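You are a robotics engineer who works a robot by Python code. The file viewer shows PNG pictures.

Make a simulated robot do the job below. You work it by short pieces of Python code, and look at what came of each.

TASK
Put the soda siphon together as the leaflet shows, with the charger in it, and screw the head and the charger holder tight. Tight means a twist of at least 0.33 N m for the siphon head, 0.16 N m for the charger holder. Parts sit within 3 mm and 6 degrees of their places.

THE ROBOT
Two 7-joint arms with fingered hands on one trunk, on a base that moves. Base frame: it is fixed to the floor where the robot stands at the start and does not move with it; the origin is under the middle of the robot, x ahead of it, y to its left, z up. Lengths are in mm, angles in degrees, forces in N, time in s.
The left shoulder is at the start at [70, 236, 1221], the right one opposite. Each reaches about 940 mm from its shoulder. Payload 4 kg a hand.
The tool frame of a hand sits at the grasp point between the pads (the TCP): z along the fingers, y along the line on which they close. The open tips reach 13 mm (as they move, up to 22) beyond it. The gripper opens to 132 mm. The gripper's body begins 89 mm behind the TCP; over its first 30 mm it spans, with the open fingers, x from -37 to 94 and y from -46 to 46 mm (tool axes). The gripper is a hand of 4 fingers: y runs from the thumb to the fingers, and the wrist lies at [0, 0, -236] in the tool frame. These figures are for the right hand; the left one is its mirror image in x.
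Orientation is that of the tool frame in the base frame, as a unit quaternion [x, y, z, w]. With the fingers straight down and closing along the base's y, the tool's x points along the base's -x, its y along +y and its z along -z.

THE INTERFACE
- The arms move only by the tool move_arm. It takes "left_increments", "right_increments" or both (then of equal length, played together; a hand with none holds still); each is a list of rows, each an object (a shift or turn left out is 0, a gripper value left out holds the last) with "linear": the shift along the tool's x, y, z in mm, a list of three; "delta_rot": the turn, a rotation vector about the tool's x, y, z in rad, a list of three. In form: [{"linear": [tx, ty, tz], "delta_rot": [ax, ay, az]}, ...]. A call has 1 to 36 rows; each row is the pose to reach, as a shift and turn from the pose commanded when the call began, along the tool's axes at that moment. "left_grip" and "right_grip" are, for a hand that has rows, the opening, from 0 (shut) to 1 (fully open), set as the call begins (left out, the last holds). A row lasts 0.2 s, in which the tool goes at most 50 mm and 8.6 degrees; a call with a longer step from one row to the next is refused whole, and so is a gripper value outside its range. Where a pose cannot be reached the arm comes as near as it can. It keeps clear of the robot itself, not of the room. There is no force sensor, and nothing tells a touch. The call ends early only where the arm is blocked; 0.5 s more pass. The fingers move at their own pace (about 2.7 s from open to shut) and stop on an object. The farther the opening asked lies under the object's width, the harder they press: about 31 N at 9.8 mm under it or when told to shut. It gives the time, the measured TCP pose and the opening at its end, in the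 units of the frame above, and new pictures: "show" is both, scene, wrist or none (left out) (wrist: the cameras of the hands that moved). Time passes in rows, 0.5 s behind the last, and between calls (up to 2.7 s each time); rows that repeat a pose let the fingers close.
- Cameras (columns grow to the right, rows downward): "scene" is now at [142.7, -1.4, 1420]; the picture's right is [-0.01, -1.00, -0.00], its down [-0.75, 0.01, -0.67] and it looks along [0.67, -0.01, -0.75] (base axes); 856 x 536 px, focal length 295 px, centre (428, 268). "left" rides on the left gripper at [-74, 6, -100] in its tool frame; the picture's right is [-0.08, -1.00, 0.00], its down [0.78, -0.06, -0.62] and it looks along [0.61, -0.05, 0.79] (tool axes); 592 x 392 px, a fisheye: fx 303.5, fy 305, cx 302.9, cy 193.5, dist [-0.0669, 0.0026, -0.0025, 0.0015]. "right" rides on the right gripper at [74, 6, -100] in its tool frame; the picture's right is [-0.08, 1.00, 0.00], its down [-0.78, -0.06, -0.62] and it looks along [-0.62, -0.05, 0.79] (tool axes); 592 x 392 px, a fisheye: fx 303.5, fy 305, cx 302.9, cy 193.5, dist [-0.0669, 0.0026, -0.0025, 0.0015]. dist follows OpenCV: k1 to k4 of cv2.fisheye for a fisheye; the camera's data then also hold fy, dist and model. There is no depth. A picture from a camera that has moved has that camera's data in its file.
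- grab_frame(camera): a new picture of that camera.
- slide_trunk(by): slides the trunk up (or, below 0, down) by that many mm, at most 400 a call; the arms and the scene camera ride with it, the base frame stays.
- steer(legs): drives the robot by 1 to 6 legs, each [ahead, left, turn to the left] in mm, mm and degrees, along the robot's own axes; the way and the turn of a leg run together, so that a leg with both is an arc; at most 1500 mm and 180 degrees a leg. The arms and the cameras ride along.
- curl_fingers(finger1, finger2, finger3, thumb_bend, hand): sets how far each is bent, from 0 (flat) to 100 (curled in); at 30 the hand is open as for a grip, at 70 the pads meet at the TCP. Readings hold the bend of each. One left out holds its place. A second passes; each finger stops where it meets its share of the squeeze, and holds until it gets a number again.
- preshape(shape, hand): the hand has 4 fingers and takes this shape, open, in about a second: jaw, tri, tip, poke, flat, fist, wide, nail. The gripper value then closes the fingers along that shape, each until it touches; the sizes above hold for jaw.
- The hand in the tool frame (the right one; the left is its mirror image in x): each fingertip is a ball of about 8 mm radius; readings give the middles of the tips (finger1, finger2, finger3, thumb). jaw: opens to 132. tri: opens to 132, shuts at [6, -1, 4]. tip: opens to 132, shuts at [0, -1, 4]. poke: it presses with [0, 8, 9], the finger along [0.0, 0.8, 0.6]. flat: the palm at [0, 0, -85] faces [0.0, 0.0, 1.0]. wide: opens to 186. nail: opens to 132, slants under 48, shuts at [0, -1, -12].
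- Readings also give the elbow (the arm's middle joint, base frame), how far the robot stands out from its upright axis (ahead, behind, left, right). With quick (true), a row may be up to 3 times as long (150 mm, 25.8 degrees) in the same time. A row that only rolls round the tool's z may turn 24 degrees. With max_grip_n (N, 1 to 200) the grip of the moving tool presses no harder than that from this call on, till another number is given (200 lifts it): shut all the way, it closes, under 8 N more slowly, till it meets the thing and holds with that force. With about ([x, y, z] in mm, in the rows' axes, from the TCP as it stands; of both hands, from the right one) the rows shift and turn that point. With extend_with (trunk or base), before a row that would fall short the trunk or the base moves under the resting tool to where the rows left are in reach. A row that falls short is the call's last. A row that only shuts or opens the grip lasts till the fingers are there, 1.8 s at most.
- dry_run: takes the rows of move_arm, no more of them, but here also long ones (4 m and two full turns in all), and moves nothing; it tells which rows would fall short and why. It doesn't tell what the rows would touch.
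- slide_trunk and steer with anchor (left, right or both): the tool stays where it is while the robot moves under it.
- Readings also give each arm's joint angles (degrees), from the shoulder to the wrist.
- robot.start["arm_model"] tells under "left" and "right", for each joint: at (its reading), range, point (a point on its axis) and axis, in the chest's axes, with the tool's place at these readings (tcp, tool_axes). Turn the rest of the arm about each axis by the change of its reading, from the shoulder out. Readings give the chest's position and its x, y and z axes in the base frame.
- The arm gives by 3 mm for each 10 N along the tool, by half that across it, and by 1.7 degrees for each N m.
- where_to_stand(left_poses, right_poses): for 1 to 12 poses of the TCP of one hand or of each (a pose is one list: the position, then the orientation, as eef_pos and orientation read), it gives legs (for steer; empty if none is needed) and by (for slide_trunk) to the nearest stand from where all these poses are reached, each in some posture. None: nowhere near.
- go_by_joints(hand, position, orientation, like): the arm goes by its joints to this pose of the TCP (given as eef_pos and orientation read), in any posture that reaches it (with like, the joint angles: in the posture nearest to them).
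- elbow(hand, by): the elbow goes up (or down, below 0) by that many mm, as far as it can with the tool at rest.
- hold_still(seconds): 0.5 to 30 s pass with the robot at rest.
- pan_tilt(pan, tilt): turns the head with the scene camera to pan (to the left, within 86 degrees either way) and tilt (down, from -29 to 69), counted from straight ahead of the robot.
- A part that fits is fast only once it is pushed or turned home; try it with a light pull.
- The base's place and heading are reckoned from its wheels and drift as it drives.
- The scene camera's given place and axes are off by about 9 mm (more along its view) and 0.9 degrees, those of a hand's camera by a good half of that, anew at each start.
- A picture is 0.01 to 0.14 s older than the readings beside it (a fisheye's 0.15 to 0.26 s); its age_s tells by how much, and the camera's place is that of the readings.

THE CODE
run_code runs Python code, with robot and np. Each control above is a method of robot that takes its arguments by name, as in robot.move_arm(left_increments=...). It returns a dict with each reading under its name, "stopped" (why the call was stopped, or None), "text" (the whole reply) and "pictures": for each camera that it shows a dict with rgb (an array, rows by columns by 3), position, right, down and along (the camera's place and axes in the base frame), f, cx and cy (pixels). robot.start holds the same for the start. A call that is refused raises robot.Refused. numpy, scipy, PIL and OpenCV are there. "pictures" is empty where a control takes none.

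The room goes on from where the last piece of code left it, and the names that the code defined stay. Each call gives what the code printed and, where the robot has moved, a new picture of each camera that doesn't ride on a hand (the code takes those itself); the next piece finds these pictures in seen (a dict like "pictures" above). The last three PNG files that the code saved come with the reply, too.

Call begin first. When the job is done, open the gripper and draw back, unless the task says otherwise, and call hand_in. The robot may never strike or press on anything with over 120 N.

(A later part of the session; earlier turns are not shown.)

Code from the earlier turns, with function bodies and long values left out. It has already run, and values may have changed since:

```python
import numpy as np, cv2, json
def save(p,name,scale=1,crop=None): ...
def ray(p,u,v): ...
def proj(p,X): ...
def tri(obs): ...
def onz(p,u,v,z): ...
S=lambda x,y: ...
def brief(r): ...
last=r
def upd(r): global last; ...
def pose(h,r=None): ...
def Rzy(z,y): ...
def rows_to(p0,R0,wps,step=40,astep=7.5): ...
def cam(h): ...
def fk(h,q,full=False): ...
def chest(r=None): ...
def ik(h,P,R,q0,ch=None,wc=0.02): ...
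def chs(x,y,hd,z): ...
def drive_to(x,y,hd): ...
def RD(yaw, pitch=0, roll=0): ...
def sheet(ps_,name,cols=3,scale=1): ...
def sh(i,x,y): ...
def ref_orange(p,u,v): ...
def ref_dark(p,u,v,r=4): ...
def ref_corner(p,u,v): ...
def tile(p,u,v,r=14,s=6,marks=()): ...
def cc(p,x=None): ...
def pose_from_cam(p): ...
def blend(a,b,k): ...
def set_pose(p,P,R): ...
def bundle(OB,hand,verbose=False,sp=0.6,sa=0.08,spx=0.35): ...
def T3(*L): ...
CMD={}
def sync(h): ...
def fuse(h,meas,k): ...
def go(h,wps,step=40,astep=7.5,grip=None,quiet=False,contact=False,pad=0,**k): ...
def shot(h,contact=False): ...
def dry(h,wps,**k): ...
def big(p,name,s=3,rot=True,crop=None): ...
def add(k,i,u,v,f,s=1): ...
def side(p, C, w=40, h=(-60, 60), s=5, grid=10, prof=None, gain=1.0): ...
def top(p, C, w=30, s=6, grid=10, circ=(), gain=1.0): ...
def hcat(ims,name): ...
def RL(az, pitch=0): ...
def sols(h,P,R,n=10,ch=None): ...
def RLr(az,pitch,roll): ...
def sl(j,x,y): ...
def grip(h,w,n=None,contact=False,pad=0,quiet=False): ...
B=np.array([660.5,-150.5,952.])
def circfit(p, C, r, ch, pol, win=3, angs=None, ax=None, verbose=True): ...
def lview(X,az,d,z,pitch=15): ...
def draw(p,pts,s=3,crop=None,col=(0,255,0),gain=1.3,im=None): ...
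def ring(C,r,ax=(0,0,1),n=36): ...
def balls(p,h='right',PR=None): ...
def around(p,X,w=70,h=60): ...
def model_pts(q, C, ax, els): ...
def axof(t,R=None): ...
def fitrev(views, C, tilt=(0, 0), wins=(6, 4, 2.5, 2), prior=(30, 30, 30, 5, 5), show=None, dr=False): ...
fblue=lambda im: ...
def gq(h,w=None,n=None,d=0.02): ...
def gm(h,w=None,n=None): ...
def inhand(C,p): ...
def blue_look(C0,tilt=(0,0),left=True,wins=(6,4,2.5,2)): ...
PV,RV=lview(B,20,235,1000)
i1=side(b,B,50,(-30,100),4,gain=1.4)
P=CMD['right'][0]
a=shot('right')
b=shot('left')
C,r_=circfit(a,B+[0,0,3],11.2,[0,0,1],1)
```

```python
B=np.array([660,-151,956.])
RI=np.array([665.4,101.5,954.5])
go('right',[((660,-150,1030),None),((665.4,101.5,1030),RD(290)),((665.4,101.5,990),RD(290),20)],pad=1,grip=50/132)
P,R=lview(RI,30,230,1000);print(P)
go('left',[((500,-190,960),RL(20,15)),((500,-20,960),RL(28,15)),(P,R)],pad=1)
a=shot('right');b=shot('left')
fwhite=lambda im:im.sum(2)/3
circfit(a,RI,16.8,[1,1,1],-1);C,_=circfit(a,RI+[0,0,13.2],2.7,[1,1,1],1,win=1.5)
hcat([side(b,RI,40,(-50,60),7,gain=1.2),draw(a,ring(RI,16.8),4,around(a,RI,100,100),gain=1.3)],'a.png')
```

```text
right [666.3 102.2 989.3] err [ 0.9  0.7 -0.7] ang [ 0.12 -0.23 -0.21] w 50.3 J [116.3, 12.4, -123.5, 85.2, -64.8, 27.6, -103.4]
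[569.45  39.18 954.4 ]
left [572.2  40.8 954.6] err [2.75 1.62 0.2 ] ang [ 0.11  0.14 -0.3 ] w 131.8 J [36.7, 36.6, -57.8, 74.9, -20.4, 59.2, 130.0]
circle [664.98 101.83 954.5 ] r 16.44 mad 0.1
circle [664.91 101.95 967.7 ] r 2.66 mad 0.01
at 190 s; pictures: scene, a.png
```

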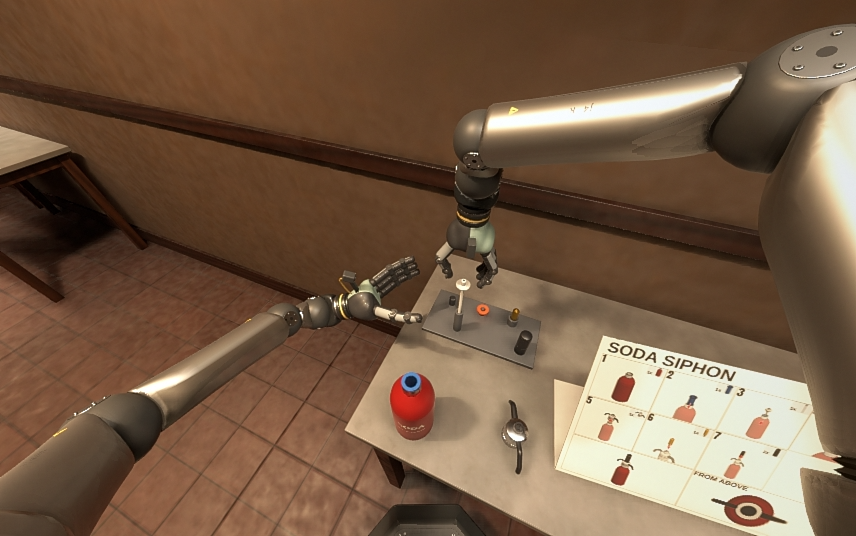

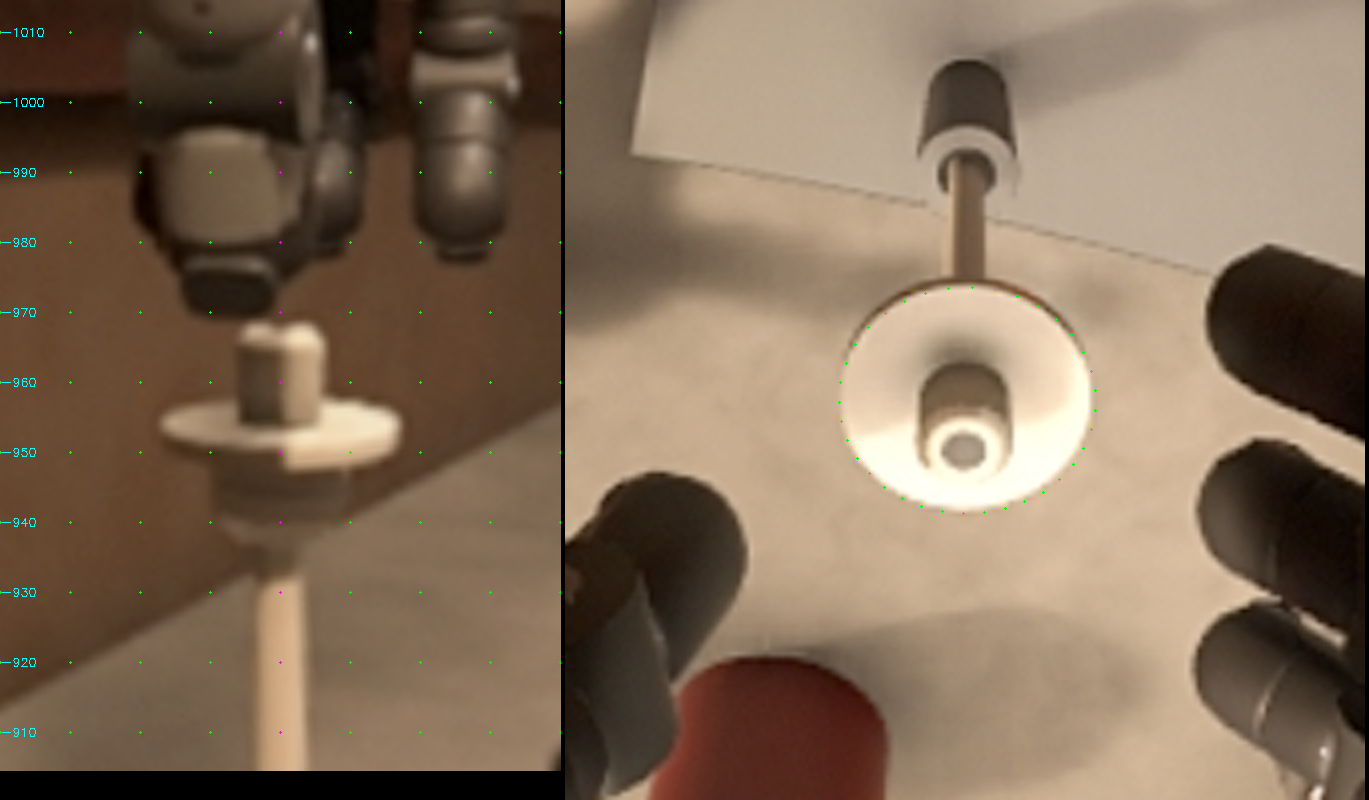

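```python
RI=np.array([665.0,101.8,954.4])
tg=RI+RD(290).apply([0,1.2,0])+[0,0,3.5]
go('right',[(tg,RD(290))],step=12,pad=1)
a=shot('right');C1,_=circfit(a,RI,16.5,[1,1,1],-1);C2,_=circfit(a,RI+[0,0,13.2],2.7,[1,1,1],1,win=1.5);print(inhand(C1,a),inhand(C2,a))
i0=draw(a,balls(a),3,(190,70,420,290),gain=1.3)
assert np.linalg.norm(inhand(C1,a)[:2]-[0,-1.2])<1.8
grip('right',0,n=4,pad=5)
a=shot('right');i1=draw(a,balls(a),3,(190,70,420,290),gain=1.3)
go('right',[(CMD['right'][0]+[0,0,12],None)],step=5,pad=1);print(last['right_fingertips'])
a=shot('right');b=shot('left')
hcat([i0,i1],'b.png');hcat([draw(a,balls(a),3,(190,70,420,290),gain=1.3),side(b,RI,40,(-50,60),6,gain=1.2)],'a.png')
```

```text
right [665.7 102.7 957.6] err [-0.43  0.49 -0.3 ] ang [ 0.12 -0.23 -0.21] w 50.3 J [113.1, 12.1, -124.3, 84.8, -63.0, 24.8, -103.0]
circle [666.22 101.   954.4 ] r 16.25 mad 0.11
circle [666.2  101.39 967.6 ] r 2.69 mad 0.01
[-1.36 -0.06  3.67] [-0.98  0.08 -9.52]
w 19.8 [[23.1, 7.4, 3.5], [0.5, 21.7, 5.2], [-23.1, 4.0, 5.0], [-0.6, -25.2, 4.2]] [71.0, 61.0, 72.0, 61.0] None
right [666.7 103.4 968.9] err [ 0.85  1.16 -1.23] ang [ 0.06 -0.03 -0.16] w 18.8 J [114.2, 12.4, -123.9, 85.0, -63.7, 25.7, -103.2]
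[[23.1, 7.4, 3.5], [0.5, 21.7, 5.2], [-23.4, 2.8, 5.4], [-0.3, -25.5, 2.8]]
at 195 s; pictures: scene, b.png, a.png
```

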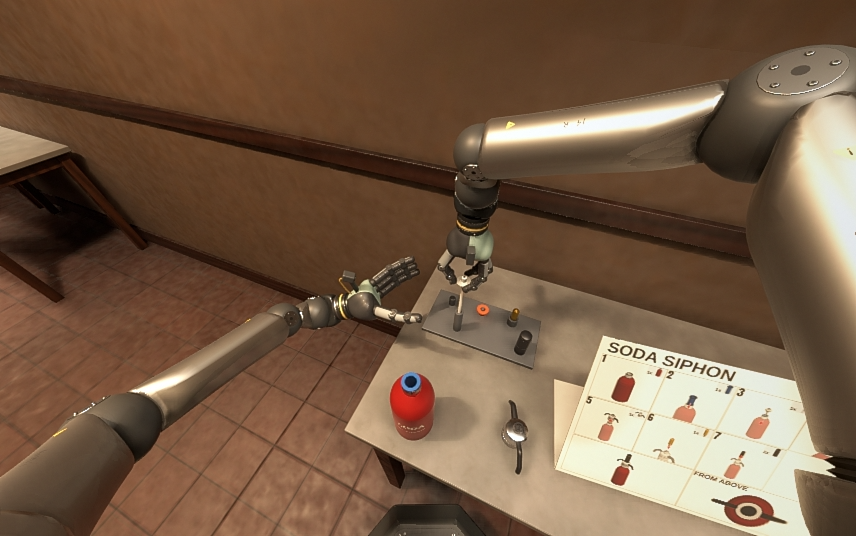

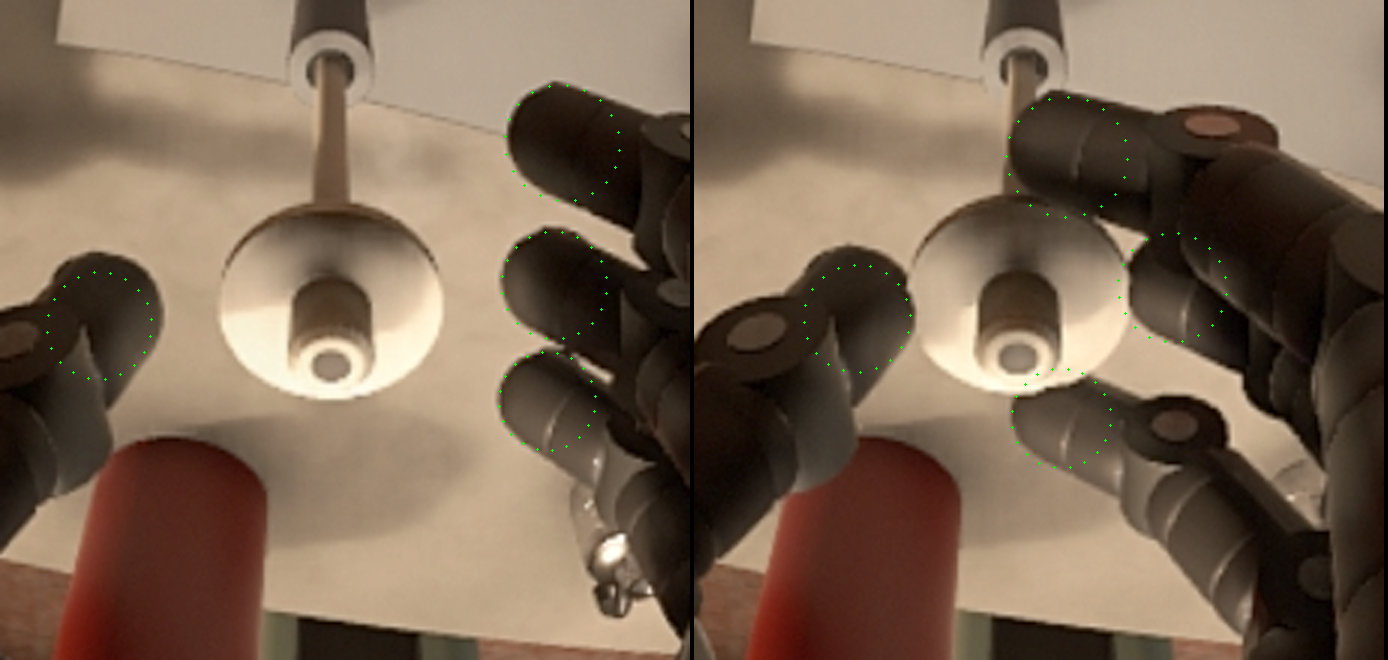

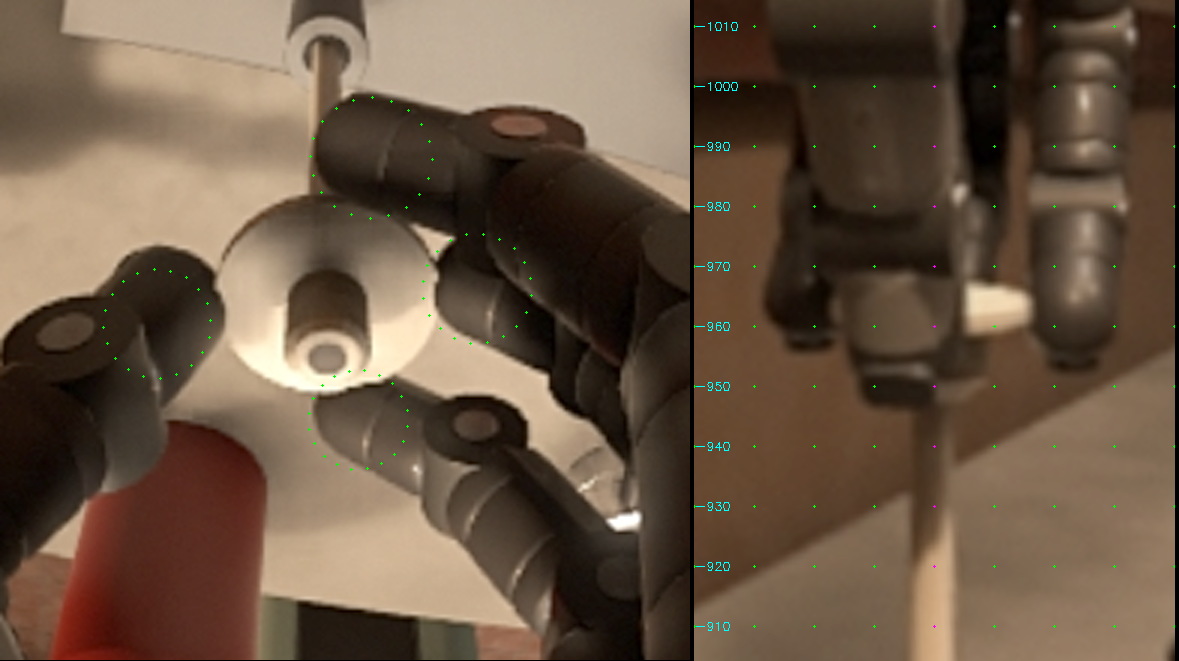

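```python
def bore(p): return np.round(ref_dark(p,298,189,5),2)
print(bore(a))
go('right',[(CMD['right'][0]+[0,0,30],None)],step=8,pad=1);a=shot('right');print(bore(a),last['right_fingertips'])
for i in range(3):
    upd(robot.hold_still(seconds=2));a=shot('right');print(bore(a),last['right_fingertips'])
b=shot('left')
hcat([draw(a,balls(a),3,(190,70,420,290),gain=1.3),side(b,RI,40,(-120,70),4,gain=1.2)],'a.png');print(CMD['right'][0])
```

```text
[297.96 187.52]
right [ 666.4  103.3 1000.2] err [0.36 1.01 0.47] ang [ 0.15 -0.08 -0.12] w 18.8 J [117.1, 12.6, -122.9, 84.9, -65.8, 28.3, -103.9]
[297.91 187.71] [[23.1, 7.4, 3.5], [0.5, 21.7, 5.2], [-23.4, 2.8, 5.4], [-0.3, -25.5, 2.8]]
[298.01 187.94] [[23.1, 7.4, 3.5], [0.5, 21.7, 5.2], [-23.4, 2.8, 5.4], [-0.3, -25.5, 2.8]]
[297.66 187.7 ] [[23.1, 7.4, 3.5], [0.5, 21.7, 5.2], [-23.4, 2.8, 5.4], [-0.3, -25.5, 2.8]]
[298.12 187.93] [[23.1, 7.4, 3.5], [0.5, 21.7, 5.2], [-23.4, 2.8, 5.4], [-0.3, -25.5, 2.8]]
[666.18 102.36 999.73]
at 202 s; pictures: scene, a.png
```

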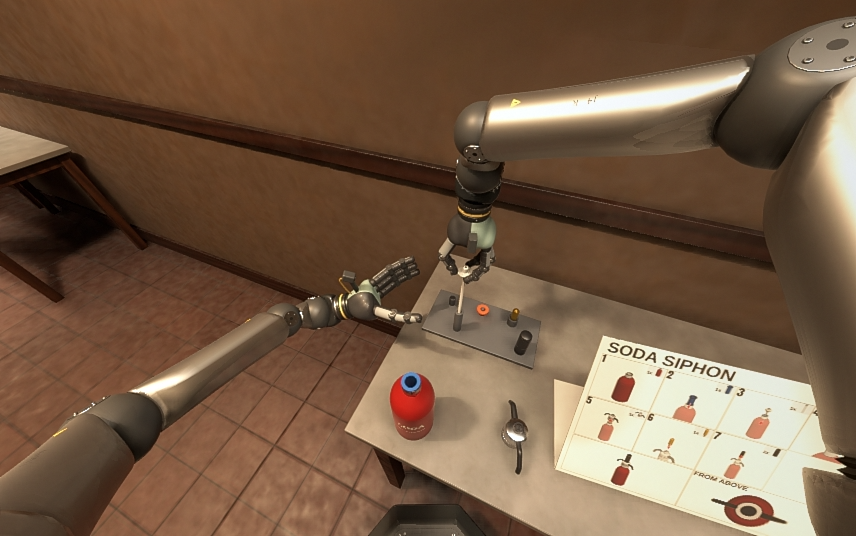

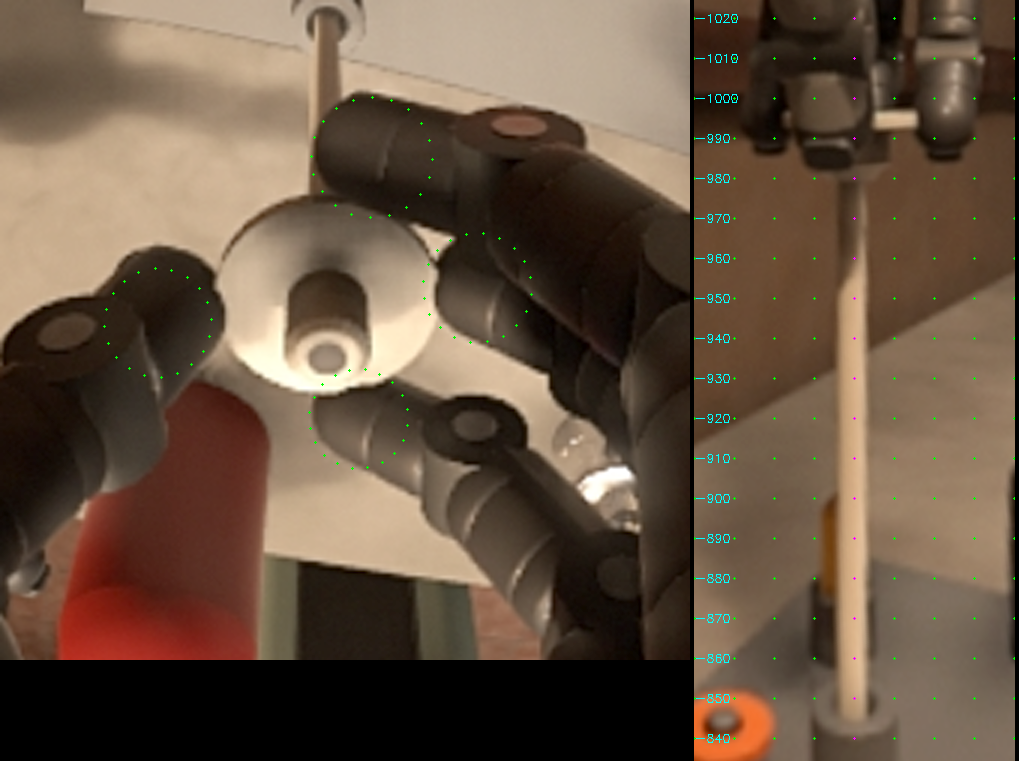

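```python
P=CMD['right'][0]
go('right',[((P[0],P[1],1060),None)],step=10,pad=1);a=shot('right');b=shot('left');print(bore(a))
hcat([draw(a,[],3,(190,0,420,290),gain=1.3),side(b,RI,40,(-120,70),4,gain=1.2)],'a.png')
dry('right',[((P[0],P[1],1170),None),((B[0],B[1],1170),None),((B[0],B[1],960),None)],step=50);
```

```text
right [ 664.6  103.6 1059.7] err [-1.58  1.24 -0.3 ] ang [ 0.06 -0.14 -0.07] w 19.5 J [122.8, 12.1, -121.6, 83.2, -70.2, 34.2, -106.6]
[295.83 187.46]
14 every row is in reach
right fingertips at the last pose, as now bent (base frame): [[659.0, -127.0, 956.0], [681.0, -143.0, 955.0], [670.0, -172.0, 956.0], [637.0, -159.0, 957.0]]
at 204 s; pictures: scene, a.png
```

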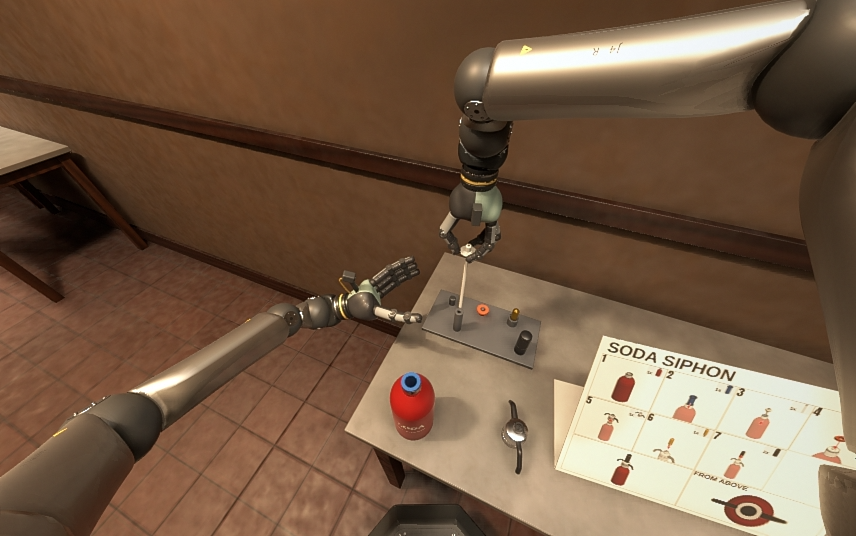

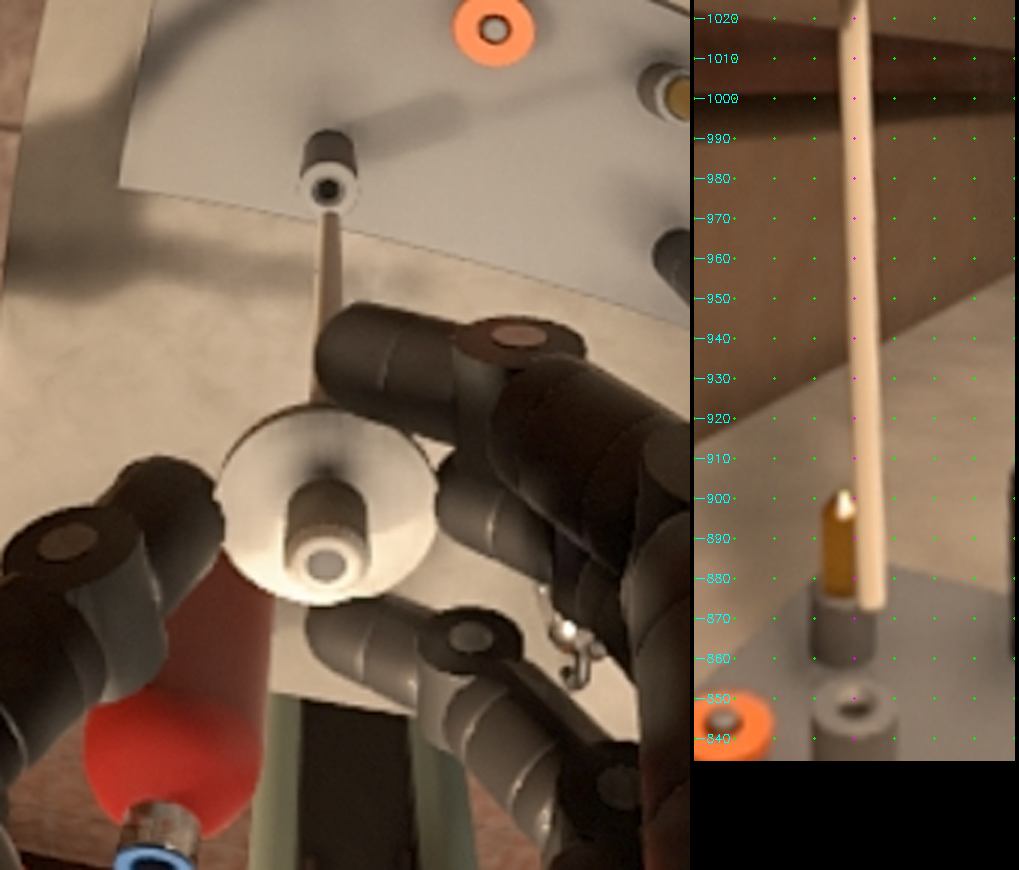

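```python
go('left',[((490,-10,960),RL(28,15)),((490,-200,960),RL(20,15)),(PV,RV)],pad=1)
P=CMD['right'][0]
go('right',[((P[0],P[1],1170),None),((B[0],B[1]+4,1170),None),((B[0],B[1]+4,1158),None,6)],step=20,pad=3);a=shot('right');b=shot('left');print(bore(a))
hcat([draw(a,[],4,(220,0,390,230),gain=1.3),side(b,B,40,(-30,100),6,gain=1.2)],'a.png')
```

```text
left [ 550.3 -198.5  955.5] err [-0.19 -1.57  1.1 ] ang [-0.07 -0.2   0.12] w 131.8 J [17.3, 65.9, -58.0, 101.9, -13.3, 70.7, 127.1]
right [ 661.3 -146.2 1157.5] err [ 1.3  0.8 -0.5] ang [ 0.07  0.3  -0.06] w 18.4 J [138.1, 10.7, -98.2, 114.5, -68.5, 42.8, -65.8]
[299.25 189.  ]
at 211 s; pictures: scene, a.png
```

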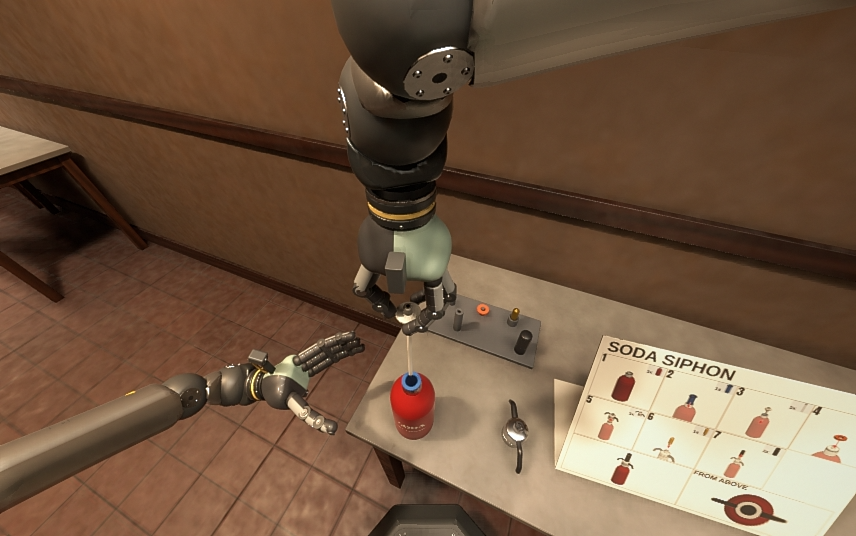

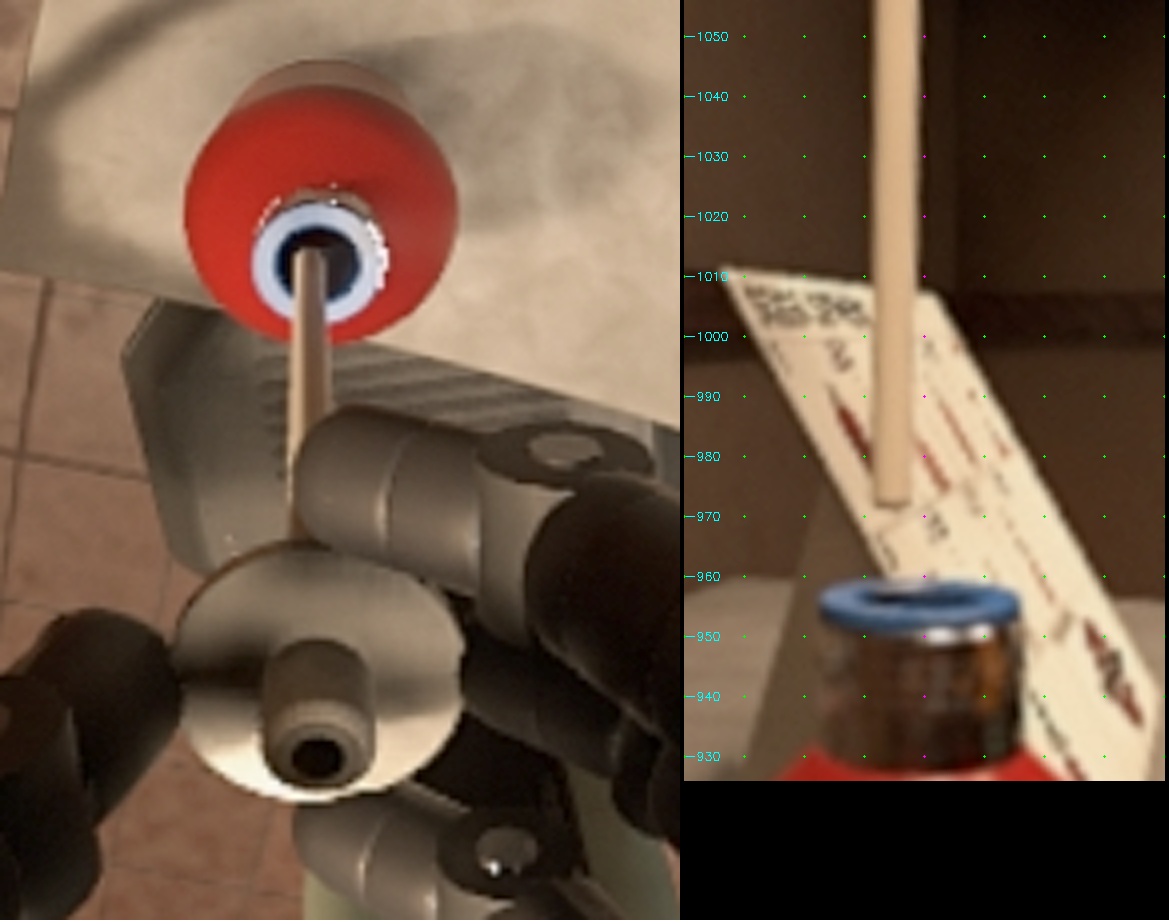

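```python
P=CMD['right'][0]
go('right',[(P+[3.3,-3.4,0],None),(P+[3.3,-3.4,-30],None,6),((661.5,-150.2,1040),None,12),((661.4,-150.2,983),None,10)],pad=2);a=shot('right');b=shot('left');print(bore(a))
hcat([draw(a,[],4,(200,20,400,230),gain=1.3),side(b,B,40,(-30,60),8,gain=1.3)],'a.png')
```

```text
right [ 660.4 -149.2  983.6] err [-1.   1.   0.6] ang [ 0.08  0.23 -0.04] w 18.5 J [120.9, 4.6, -109.8, 121.1, -59.6, 17.6, -58.8]
[298.05 189.2 ]
at 216 s; pictures: scene, a.png
```

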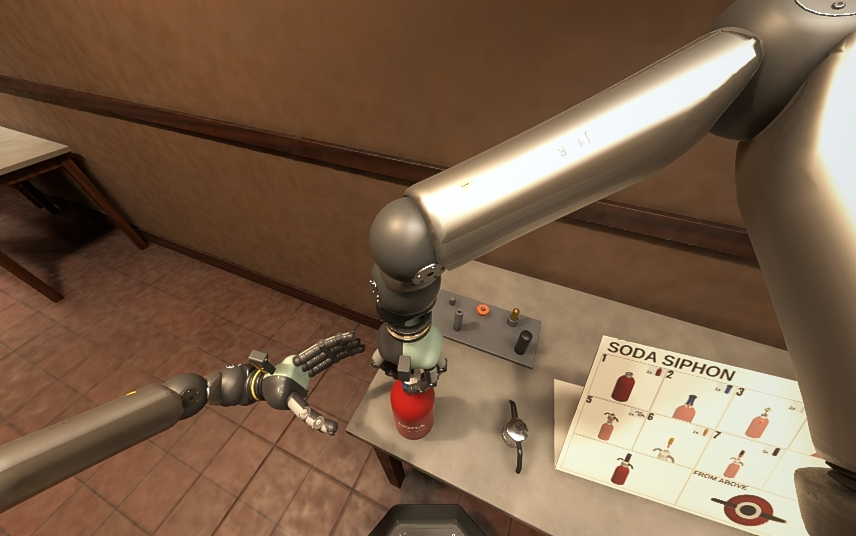

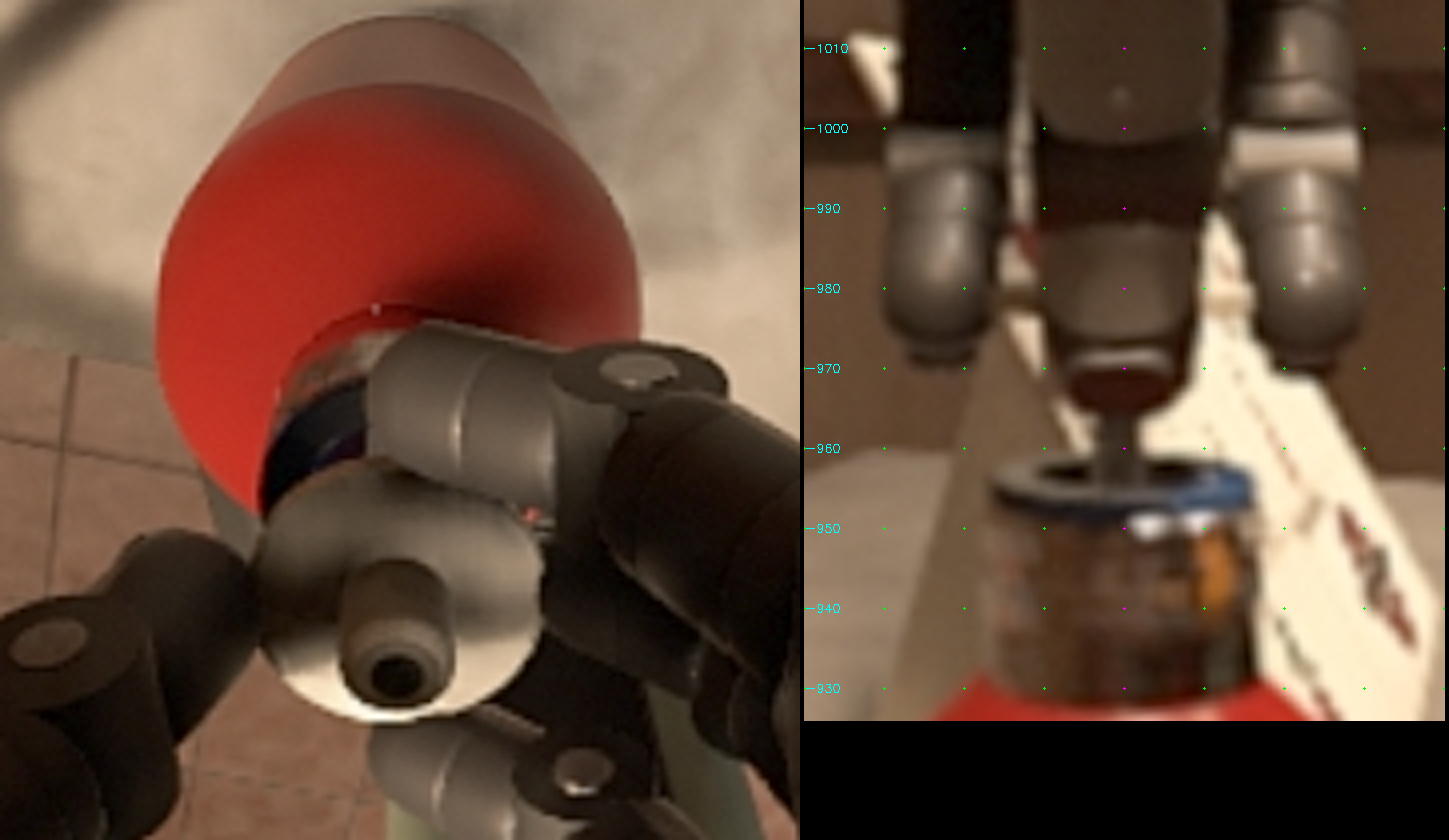

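```python
P=CMD['right'][0]
go('right',[(P+[0.3,-0.4,-19.5],None)],step=3,pad=1,contact=True);a=shot('right',True);print(bore(a))
grip('right',56,pad=3)
go('right',[(P+[0,0,17],None,10)],pad=1)
a=shot('right');b=shot('left')
circfit(a,B+[0,0,3],16.5,[1,1,1],-1);C2,_=circfit(a,B+[0,0,16.2],2.7,[1,1,1],1,win=2)
hcat([draw(a,[],4,(200,20,400,230),gain=1.3),side(b,B,40,(-30,60),8,gain=1.3)],'a.png')
```

```text
right [ 661.7 -150.5  964.1] err [ 0.26 -0.1   0.37] ang [ 0.07  0.19 -0.04] w 18.5 J [118.7, 3.7, -111.4, 120.9, -59.0, 14.9, -58.7]
[298.06 189.3 ]
w 56.5 [[22.2, 35.4, 4.3], [0.5, 35.8, 5.2], [-22.5, 36.1, 5.1], [0.2, -38.0, 4.0]] [53.0, 53.0, 53.0, 53.0] None
right [ 661.3 -151.  1002.4] err [ 0.16 -1.    2.17] ang [ 0.07  0.19 -0.04] w 56.2 J [122.4, 5.6, -107.9, 121.2, -60.8, 20.0, -58.9]
circle [ 661.91 -150.31  959.  ] r 17.13 mad 0.29
circle [ 660.56 -151.15  972.2 ] r 4.3 mad 0.26
at 221 s; pictures: scene, a.png
```

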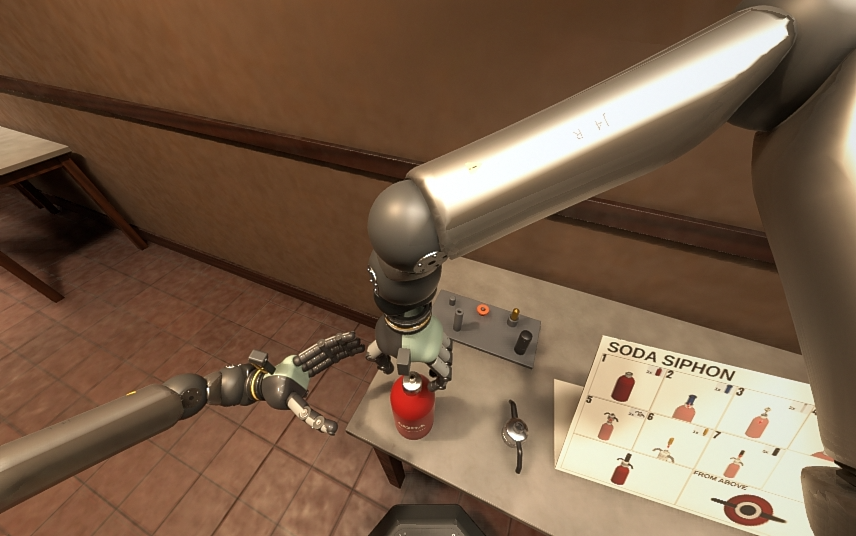

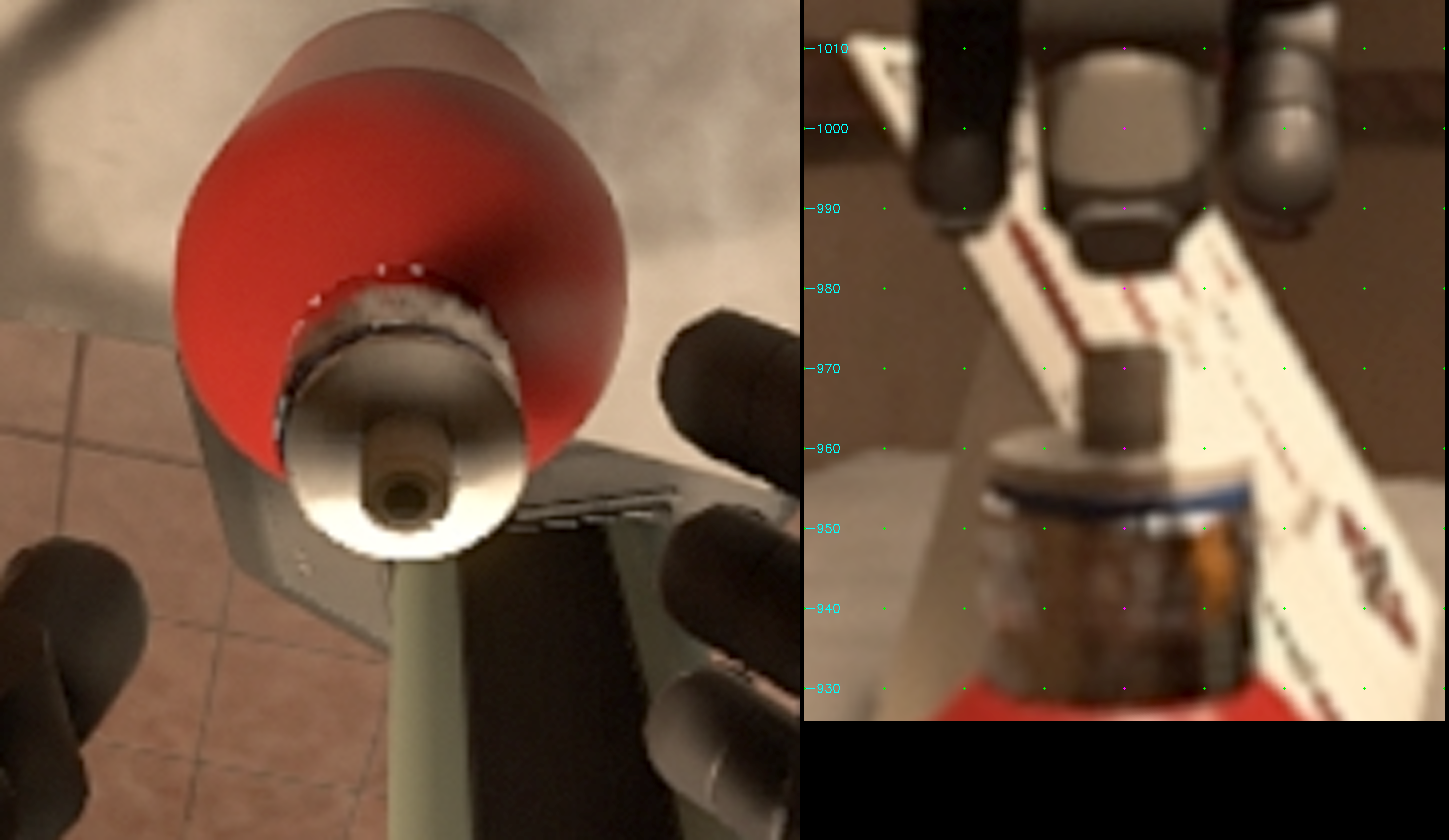

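```python
ST=np.array([661,-150.7,972.5]);O=np.array([712.6,178.7,790.3])
go('right',[((665,-140,1030),None),((712.6,178.7,1000),RD(210)),((712.6,178.7,830),RD(210),25)],pad=1,grip=50/132)
P,R=lview(O,25,290,900,10);print(P)
go('left',[((490,-200,960),RL(20,15)),((480,40,930),RL(25,12)),(P,R)],pad=1)
a=shot('right');b=shot('left')
forange=lambda im:(im[...,0]-im[...,2])
ELo=[('ring',0,16.6,'far'),('ring',-4,16.6,'near')]
circfit(a,O,6.7,[1,0,-1],1,win=2);C,ax=fitrev([(a,ELo,forange,3),(b,ELo,forange,3)],O,prior=(5,5,5,1,1),dr=True,show='b.png')
hcat([side(b,O,40,(-30,60),7,gain=1.2),draw(a,[],4,around(a,O,100,100),gain=1.3)],'a.png')
```

```text
right [712.7 177.4 829.2] err [ 0.1 -1.3 -0.8] ang [-0.25  0.05  0.13] w 50.1 J [96.2, 15.1, -125.9, 67.2, -59.8, 18.3, -39.8]
[553.21  97.75 844.49]
!! ['left hand out of reach, approached as far as the arm can: row 13 (row 13: the arm is stretched; short by 12.0 mm and 0.0 degrees)'] None
left [546.   93.  849.3] err [-7.21 -4.75  4.81] ang [-0.09 -0.15 -0.18] w 131.8 J [51.4, 5.9, -82.2, 7.4, -1.5, 94.9, 141.0]
circle [711.41 179.06 790.3 ] r 6.89 mad 0.2
fit C [710.96 178.68 791.1 ] tilt [-4.85  0.17] dr -0.38 n [38, 35] mad px 0.22
at 229 s; pictures: scene, b.png, a.png
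```

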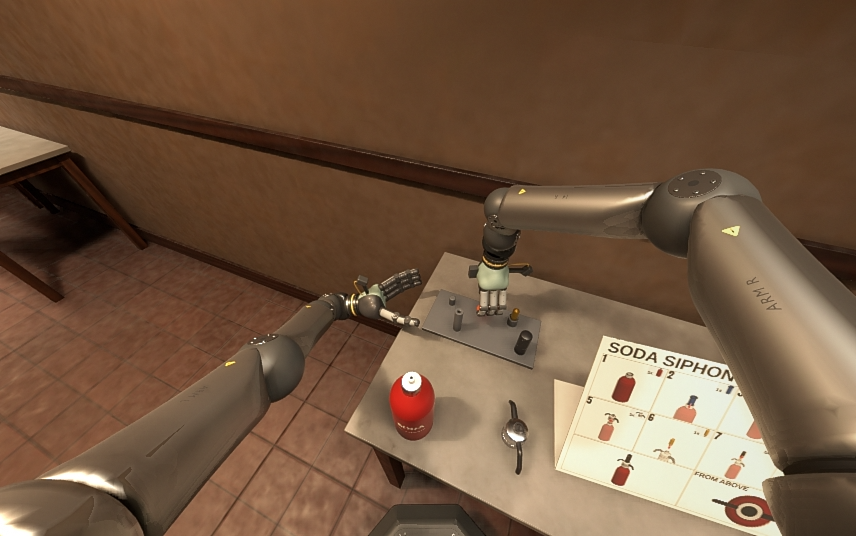

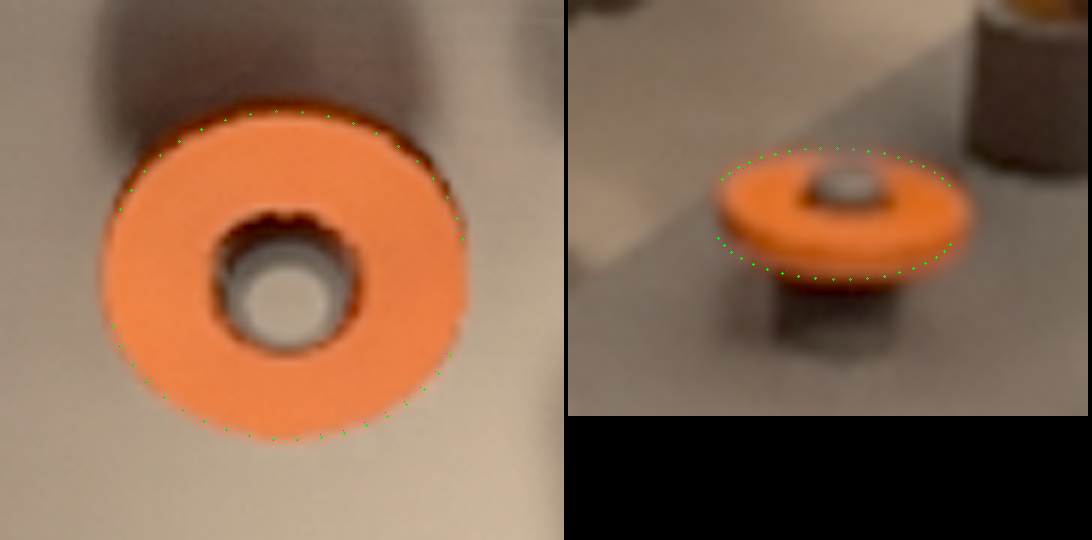

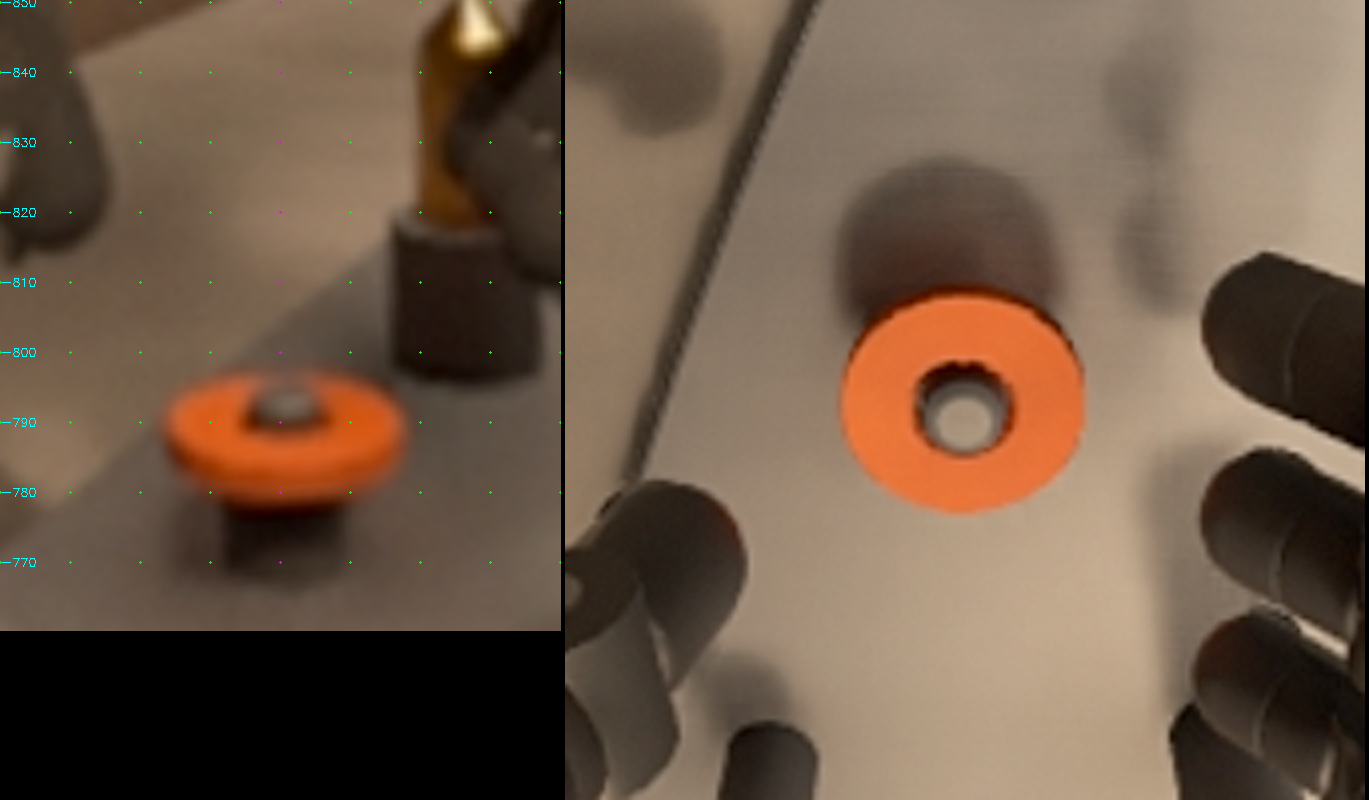

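```python
O=np.array([711.5,178.8,790.2])
tg=O+RD(210).apply([0,1.0,0])+[0,0,3.0]
go('right',[(tg,RD(210))],step=10,pad=1)
a=shot('right');b=shot('left');C1,_=circfit(a,O,16.4,[1,0,-1],-1);C2,_=circfit(a,O,6.8,[1,0,-1],1,win=1.5);print(inhand(C1,a),inhand(C2,a))
hcat([draw(a,balls(a),3,(190,70,420,290),gain=1.3),draw(b,np.vstack([balls(b),ring(C1,16.5)]),8,around(b,O,60,40))],'a.png')
```

```text
right [712.  179.8 792.3] err [ 0.    1.87 -0.9 ] ang [-0.14  0.08  0.13] w 50.1 J [91.9, 13.4, -126.9, 63.1, -57.2, 17.3, -40.7]
circle [711.59 178.06 790.2 ] r 16.59 mad 0.02
circle [711.41 178.04 790.2 ] r 7.1 mad 0.25
[-0.27  0.28  2.82] [-0.44  0.2   2.82]
at 231 s; pictures: scene, a.png
```

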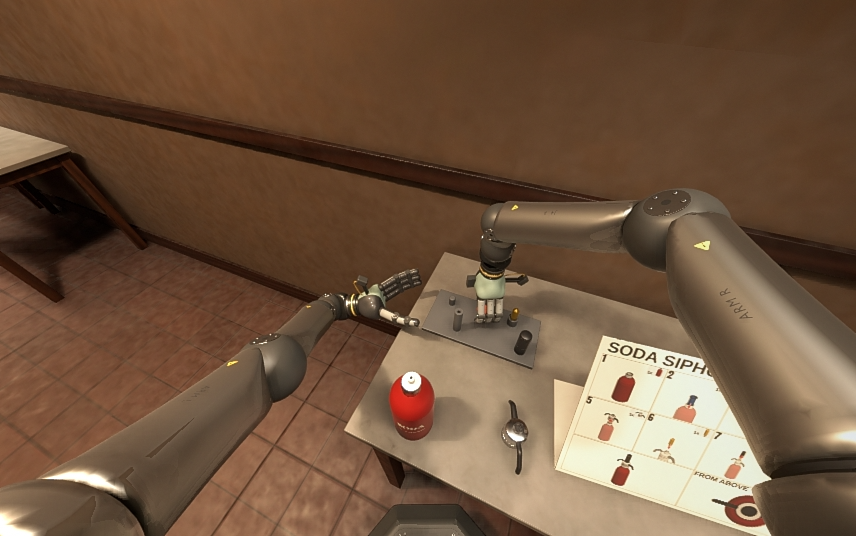

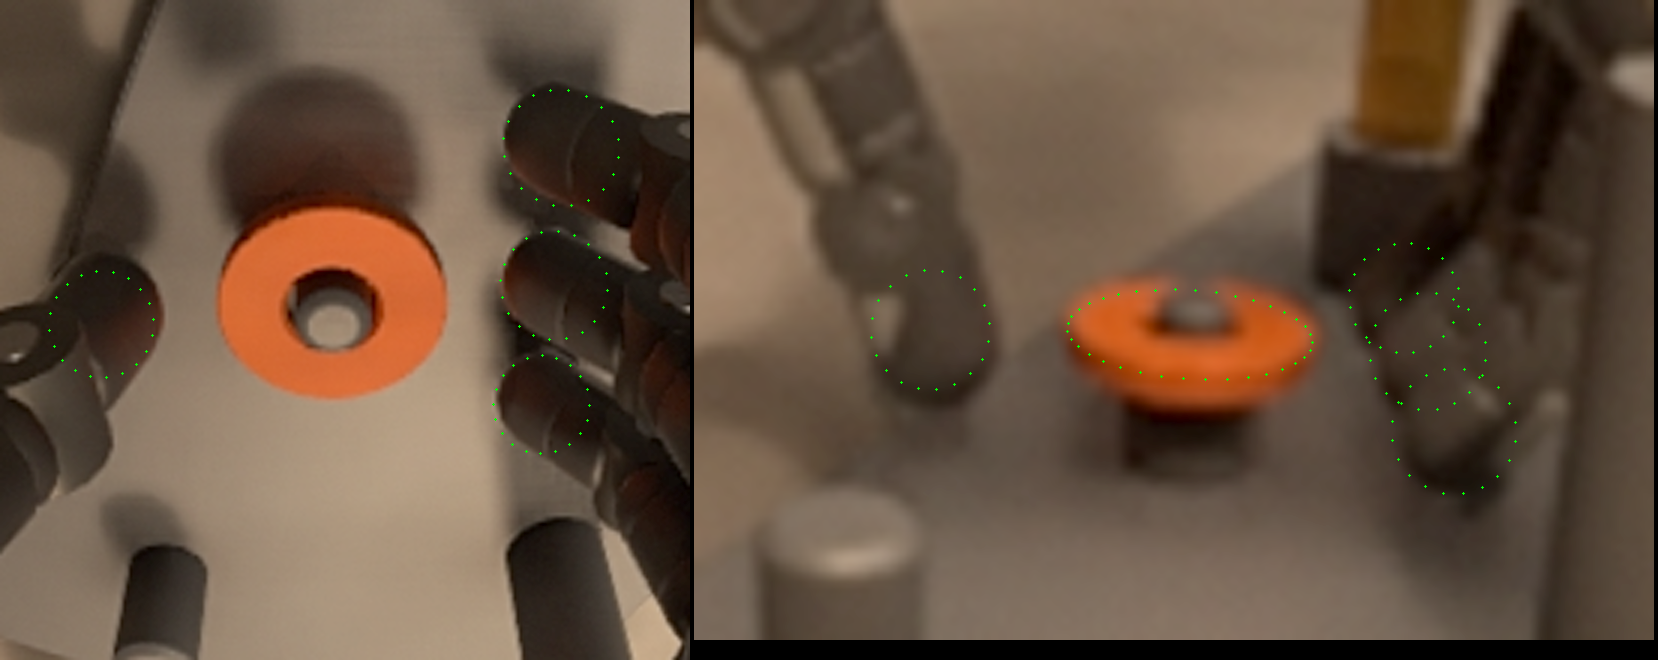

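```python
P,R=CMD['right'];go('right',[(P+R.apply([0,1.2,-0.3]),R)],pad=1)
grip('right',0,n=4,pad=5)
a=shot('right');i1=draw(a,balls(a),3,(190,70,420,290),gain=1.3)
go('right',[(CMD['right'][0]+[0,0,12],None)],step=4,pad=1);print(last['right_fingertips'])
a=shot('right');b=shot('left');C2,_=circfit(a,a['P']-[0,0,3],6.9,[1,0,-1],1,win=2.5);print(inhand(C2,a))
hcat([i1,draw(a,balls(a),3,(190,70,420,290),gain=1.3)],'b.png');hcat([draw(b,[],8,around(b,O+[0,0,8],60,40))],'a.png')
```

```text
right [712.2 177.2 793.9] err [-0.23  0.03  0.5 ] ang [-0.13  0.16  0.1 ] w 50.1 J [92.0, 13.6, -126.8, 63.7, -57.2, 17.0, -40.5]
w 18.0 [[23.0, 8.2, 5.9], [0.4, 23.5, 6.2], [-23.2, 3.2, 4.7], [0.1, -23.4, 4.0]] [70.0, 61.0, 72.0, 61.0] None
right [712.2 178.5 805.5] err [-0.2   1.22  0.1 ] ang [-0.1   0.15  0.1 ] w 17.6 J [93.3, 14.1, -126.3, 64.8, -58.1, 17.2, -40.3]
[[23.2, 7.0, 4.8], [0.0, 22.8, 5.3], [-23.2, 1.5, 5.5], [0.5, -23.4, 3.1]]
circle [713.31 177.83 802.27] r 6.52 mad 0.09
[0.98 0.37 3.  ]
at 235 s; pictures: scene, b.png, a.png
```

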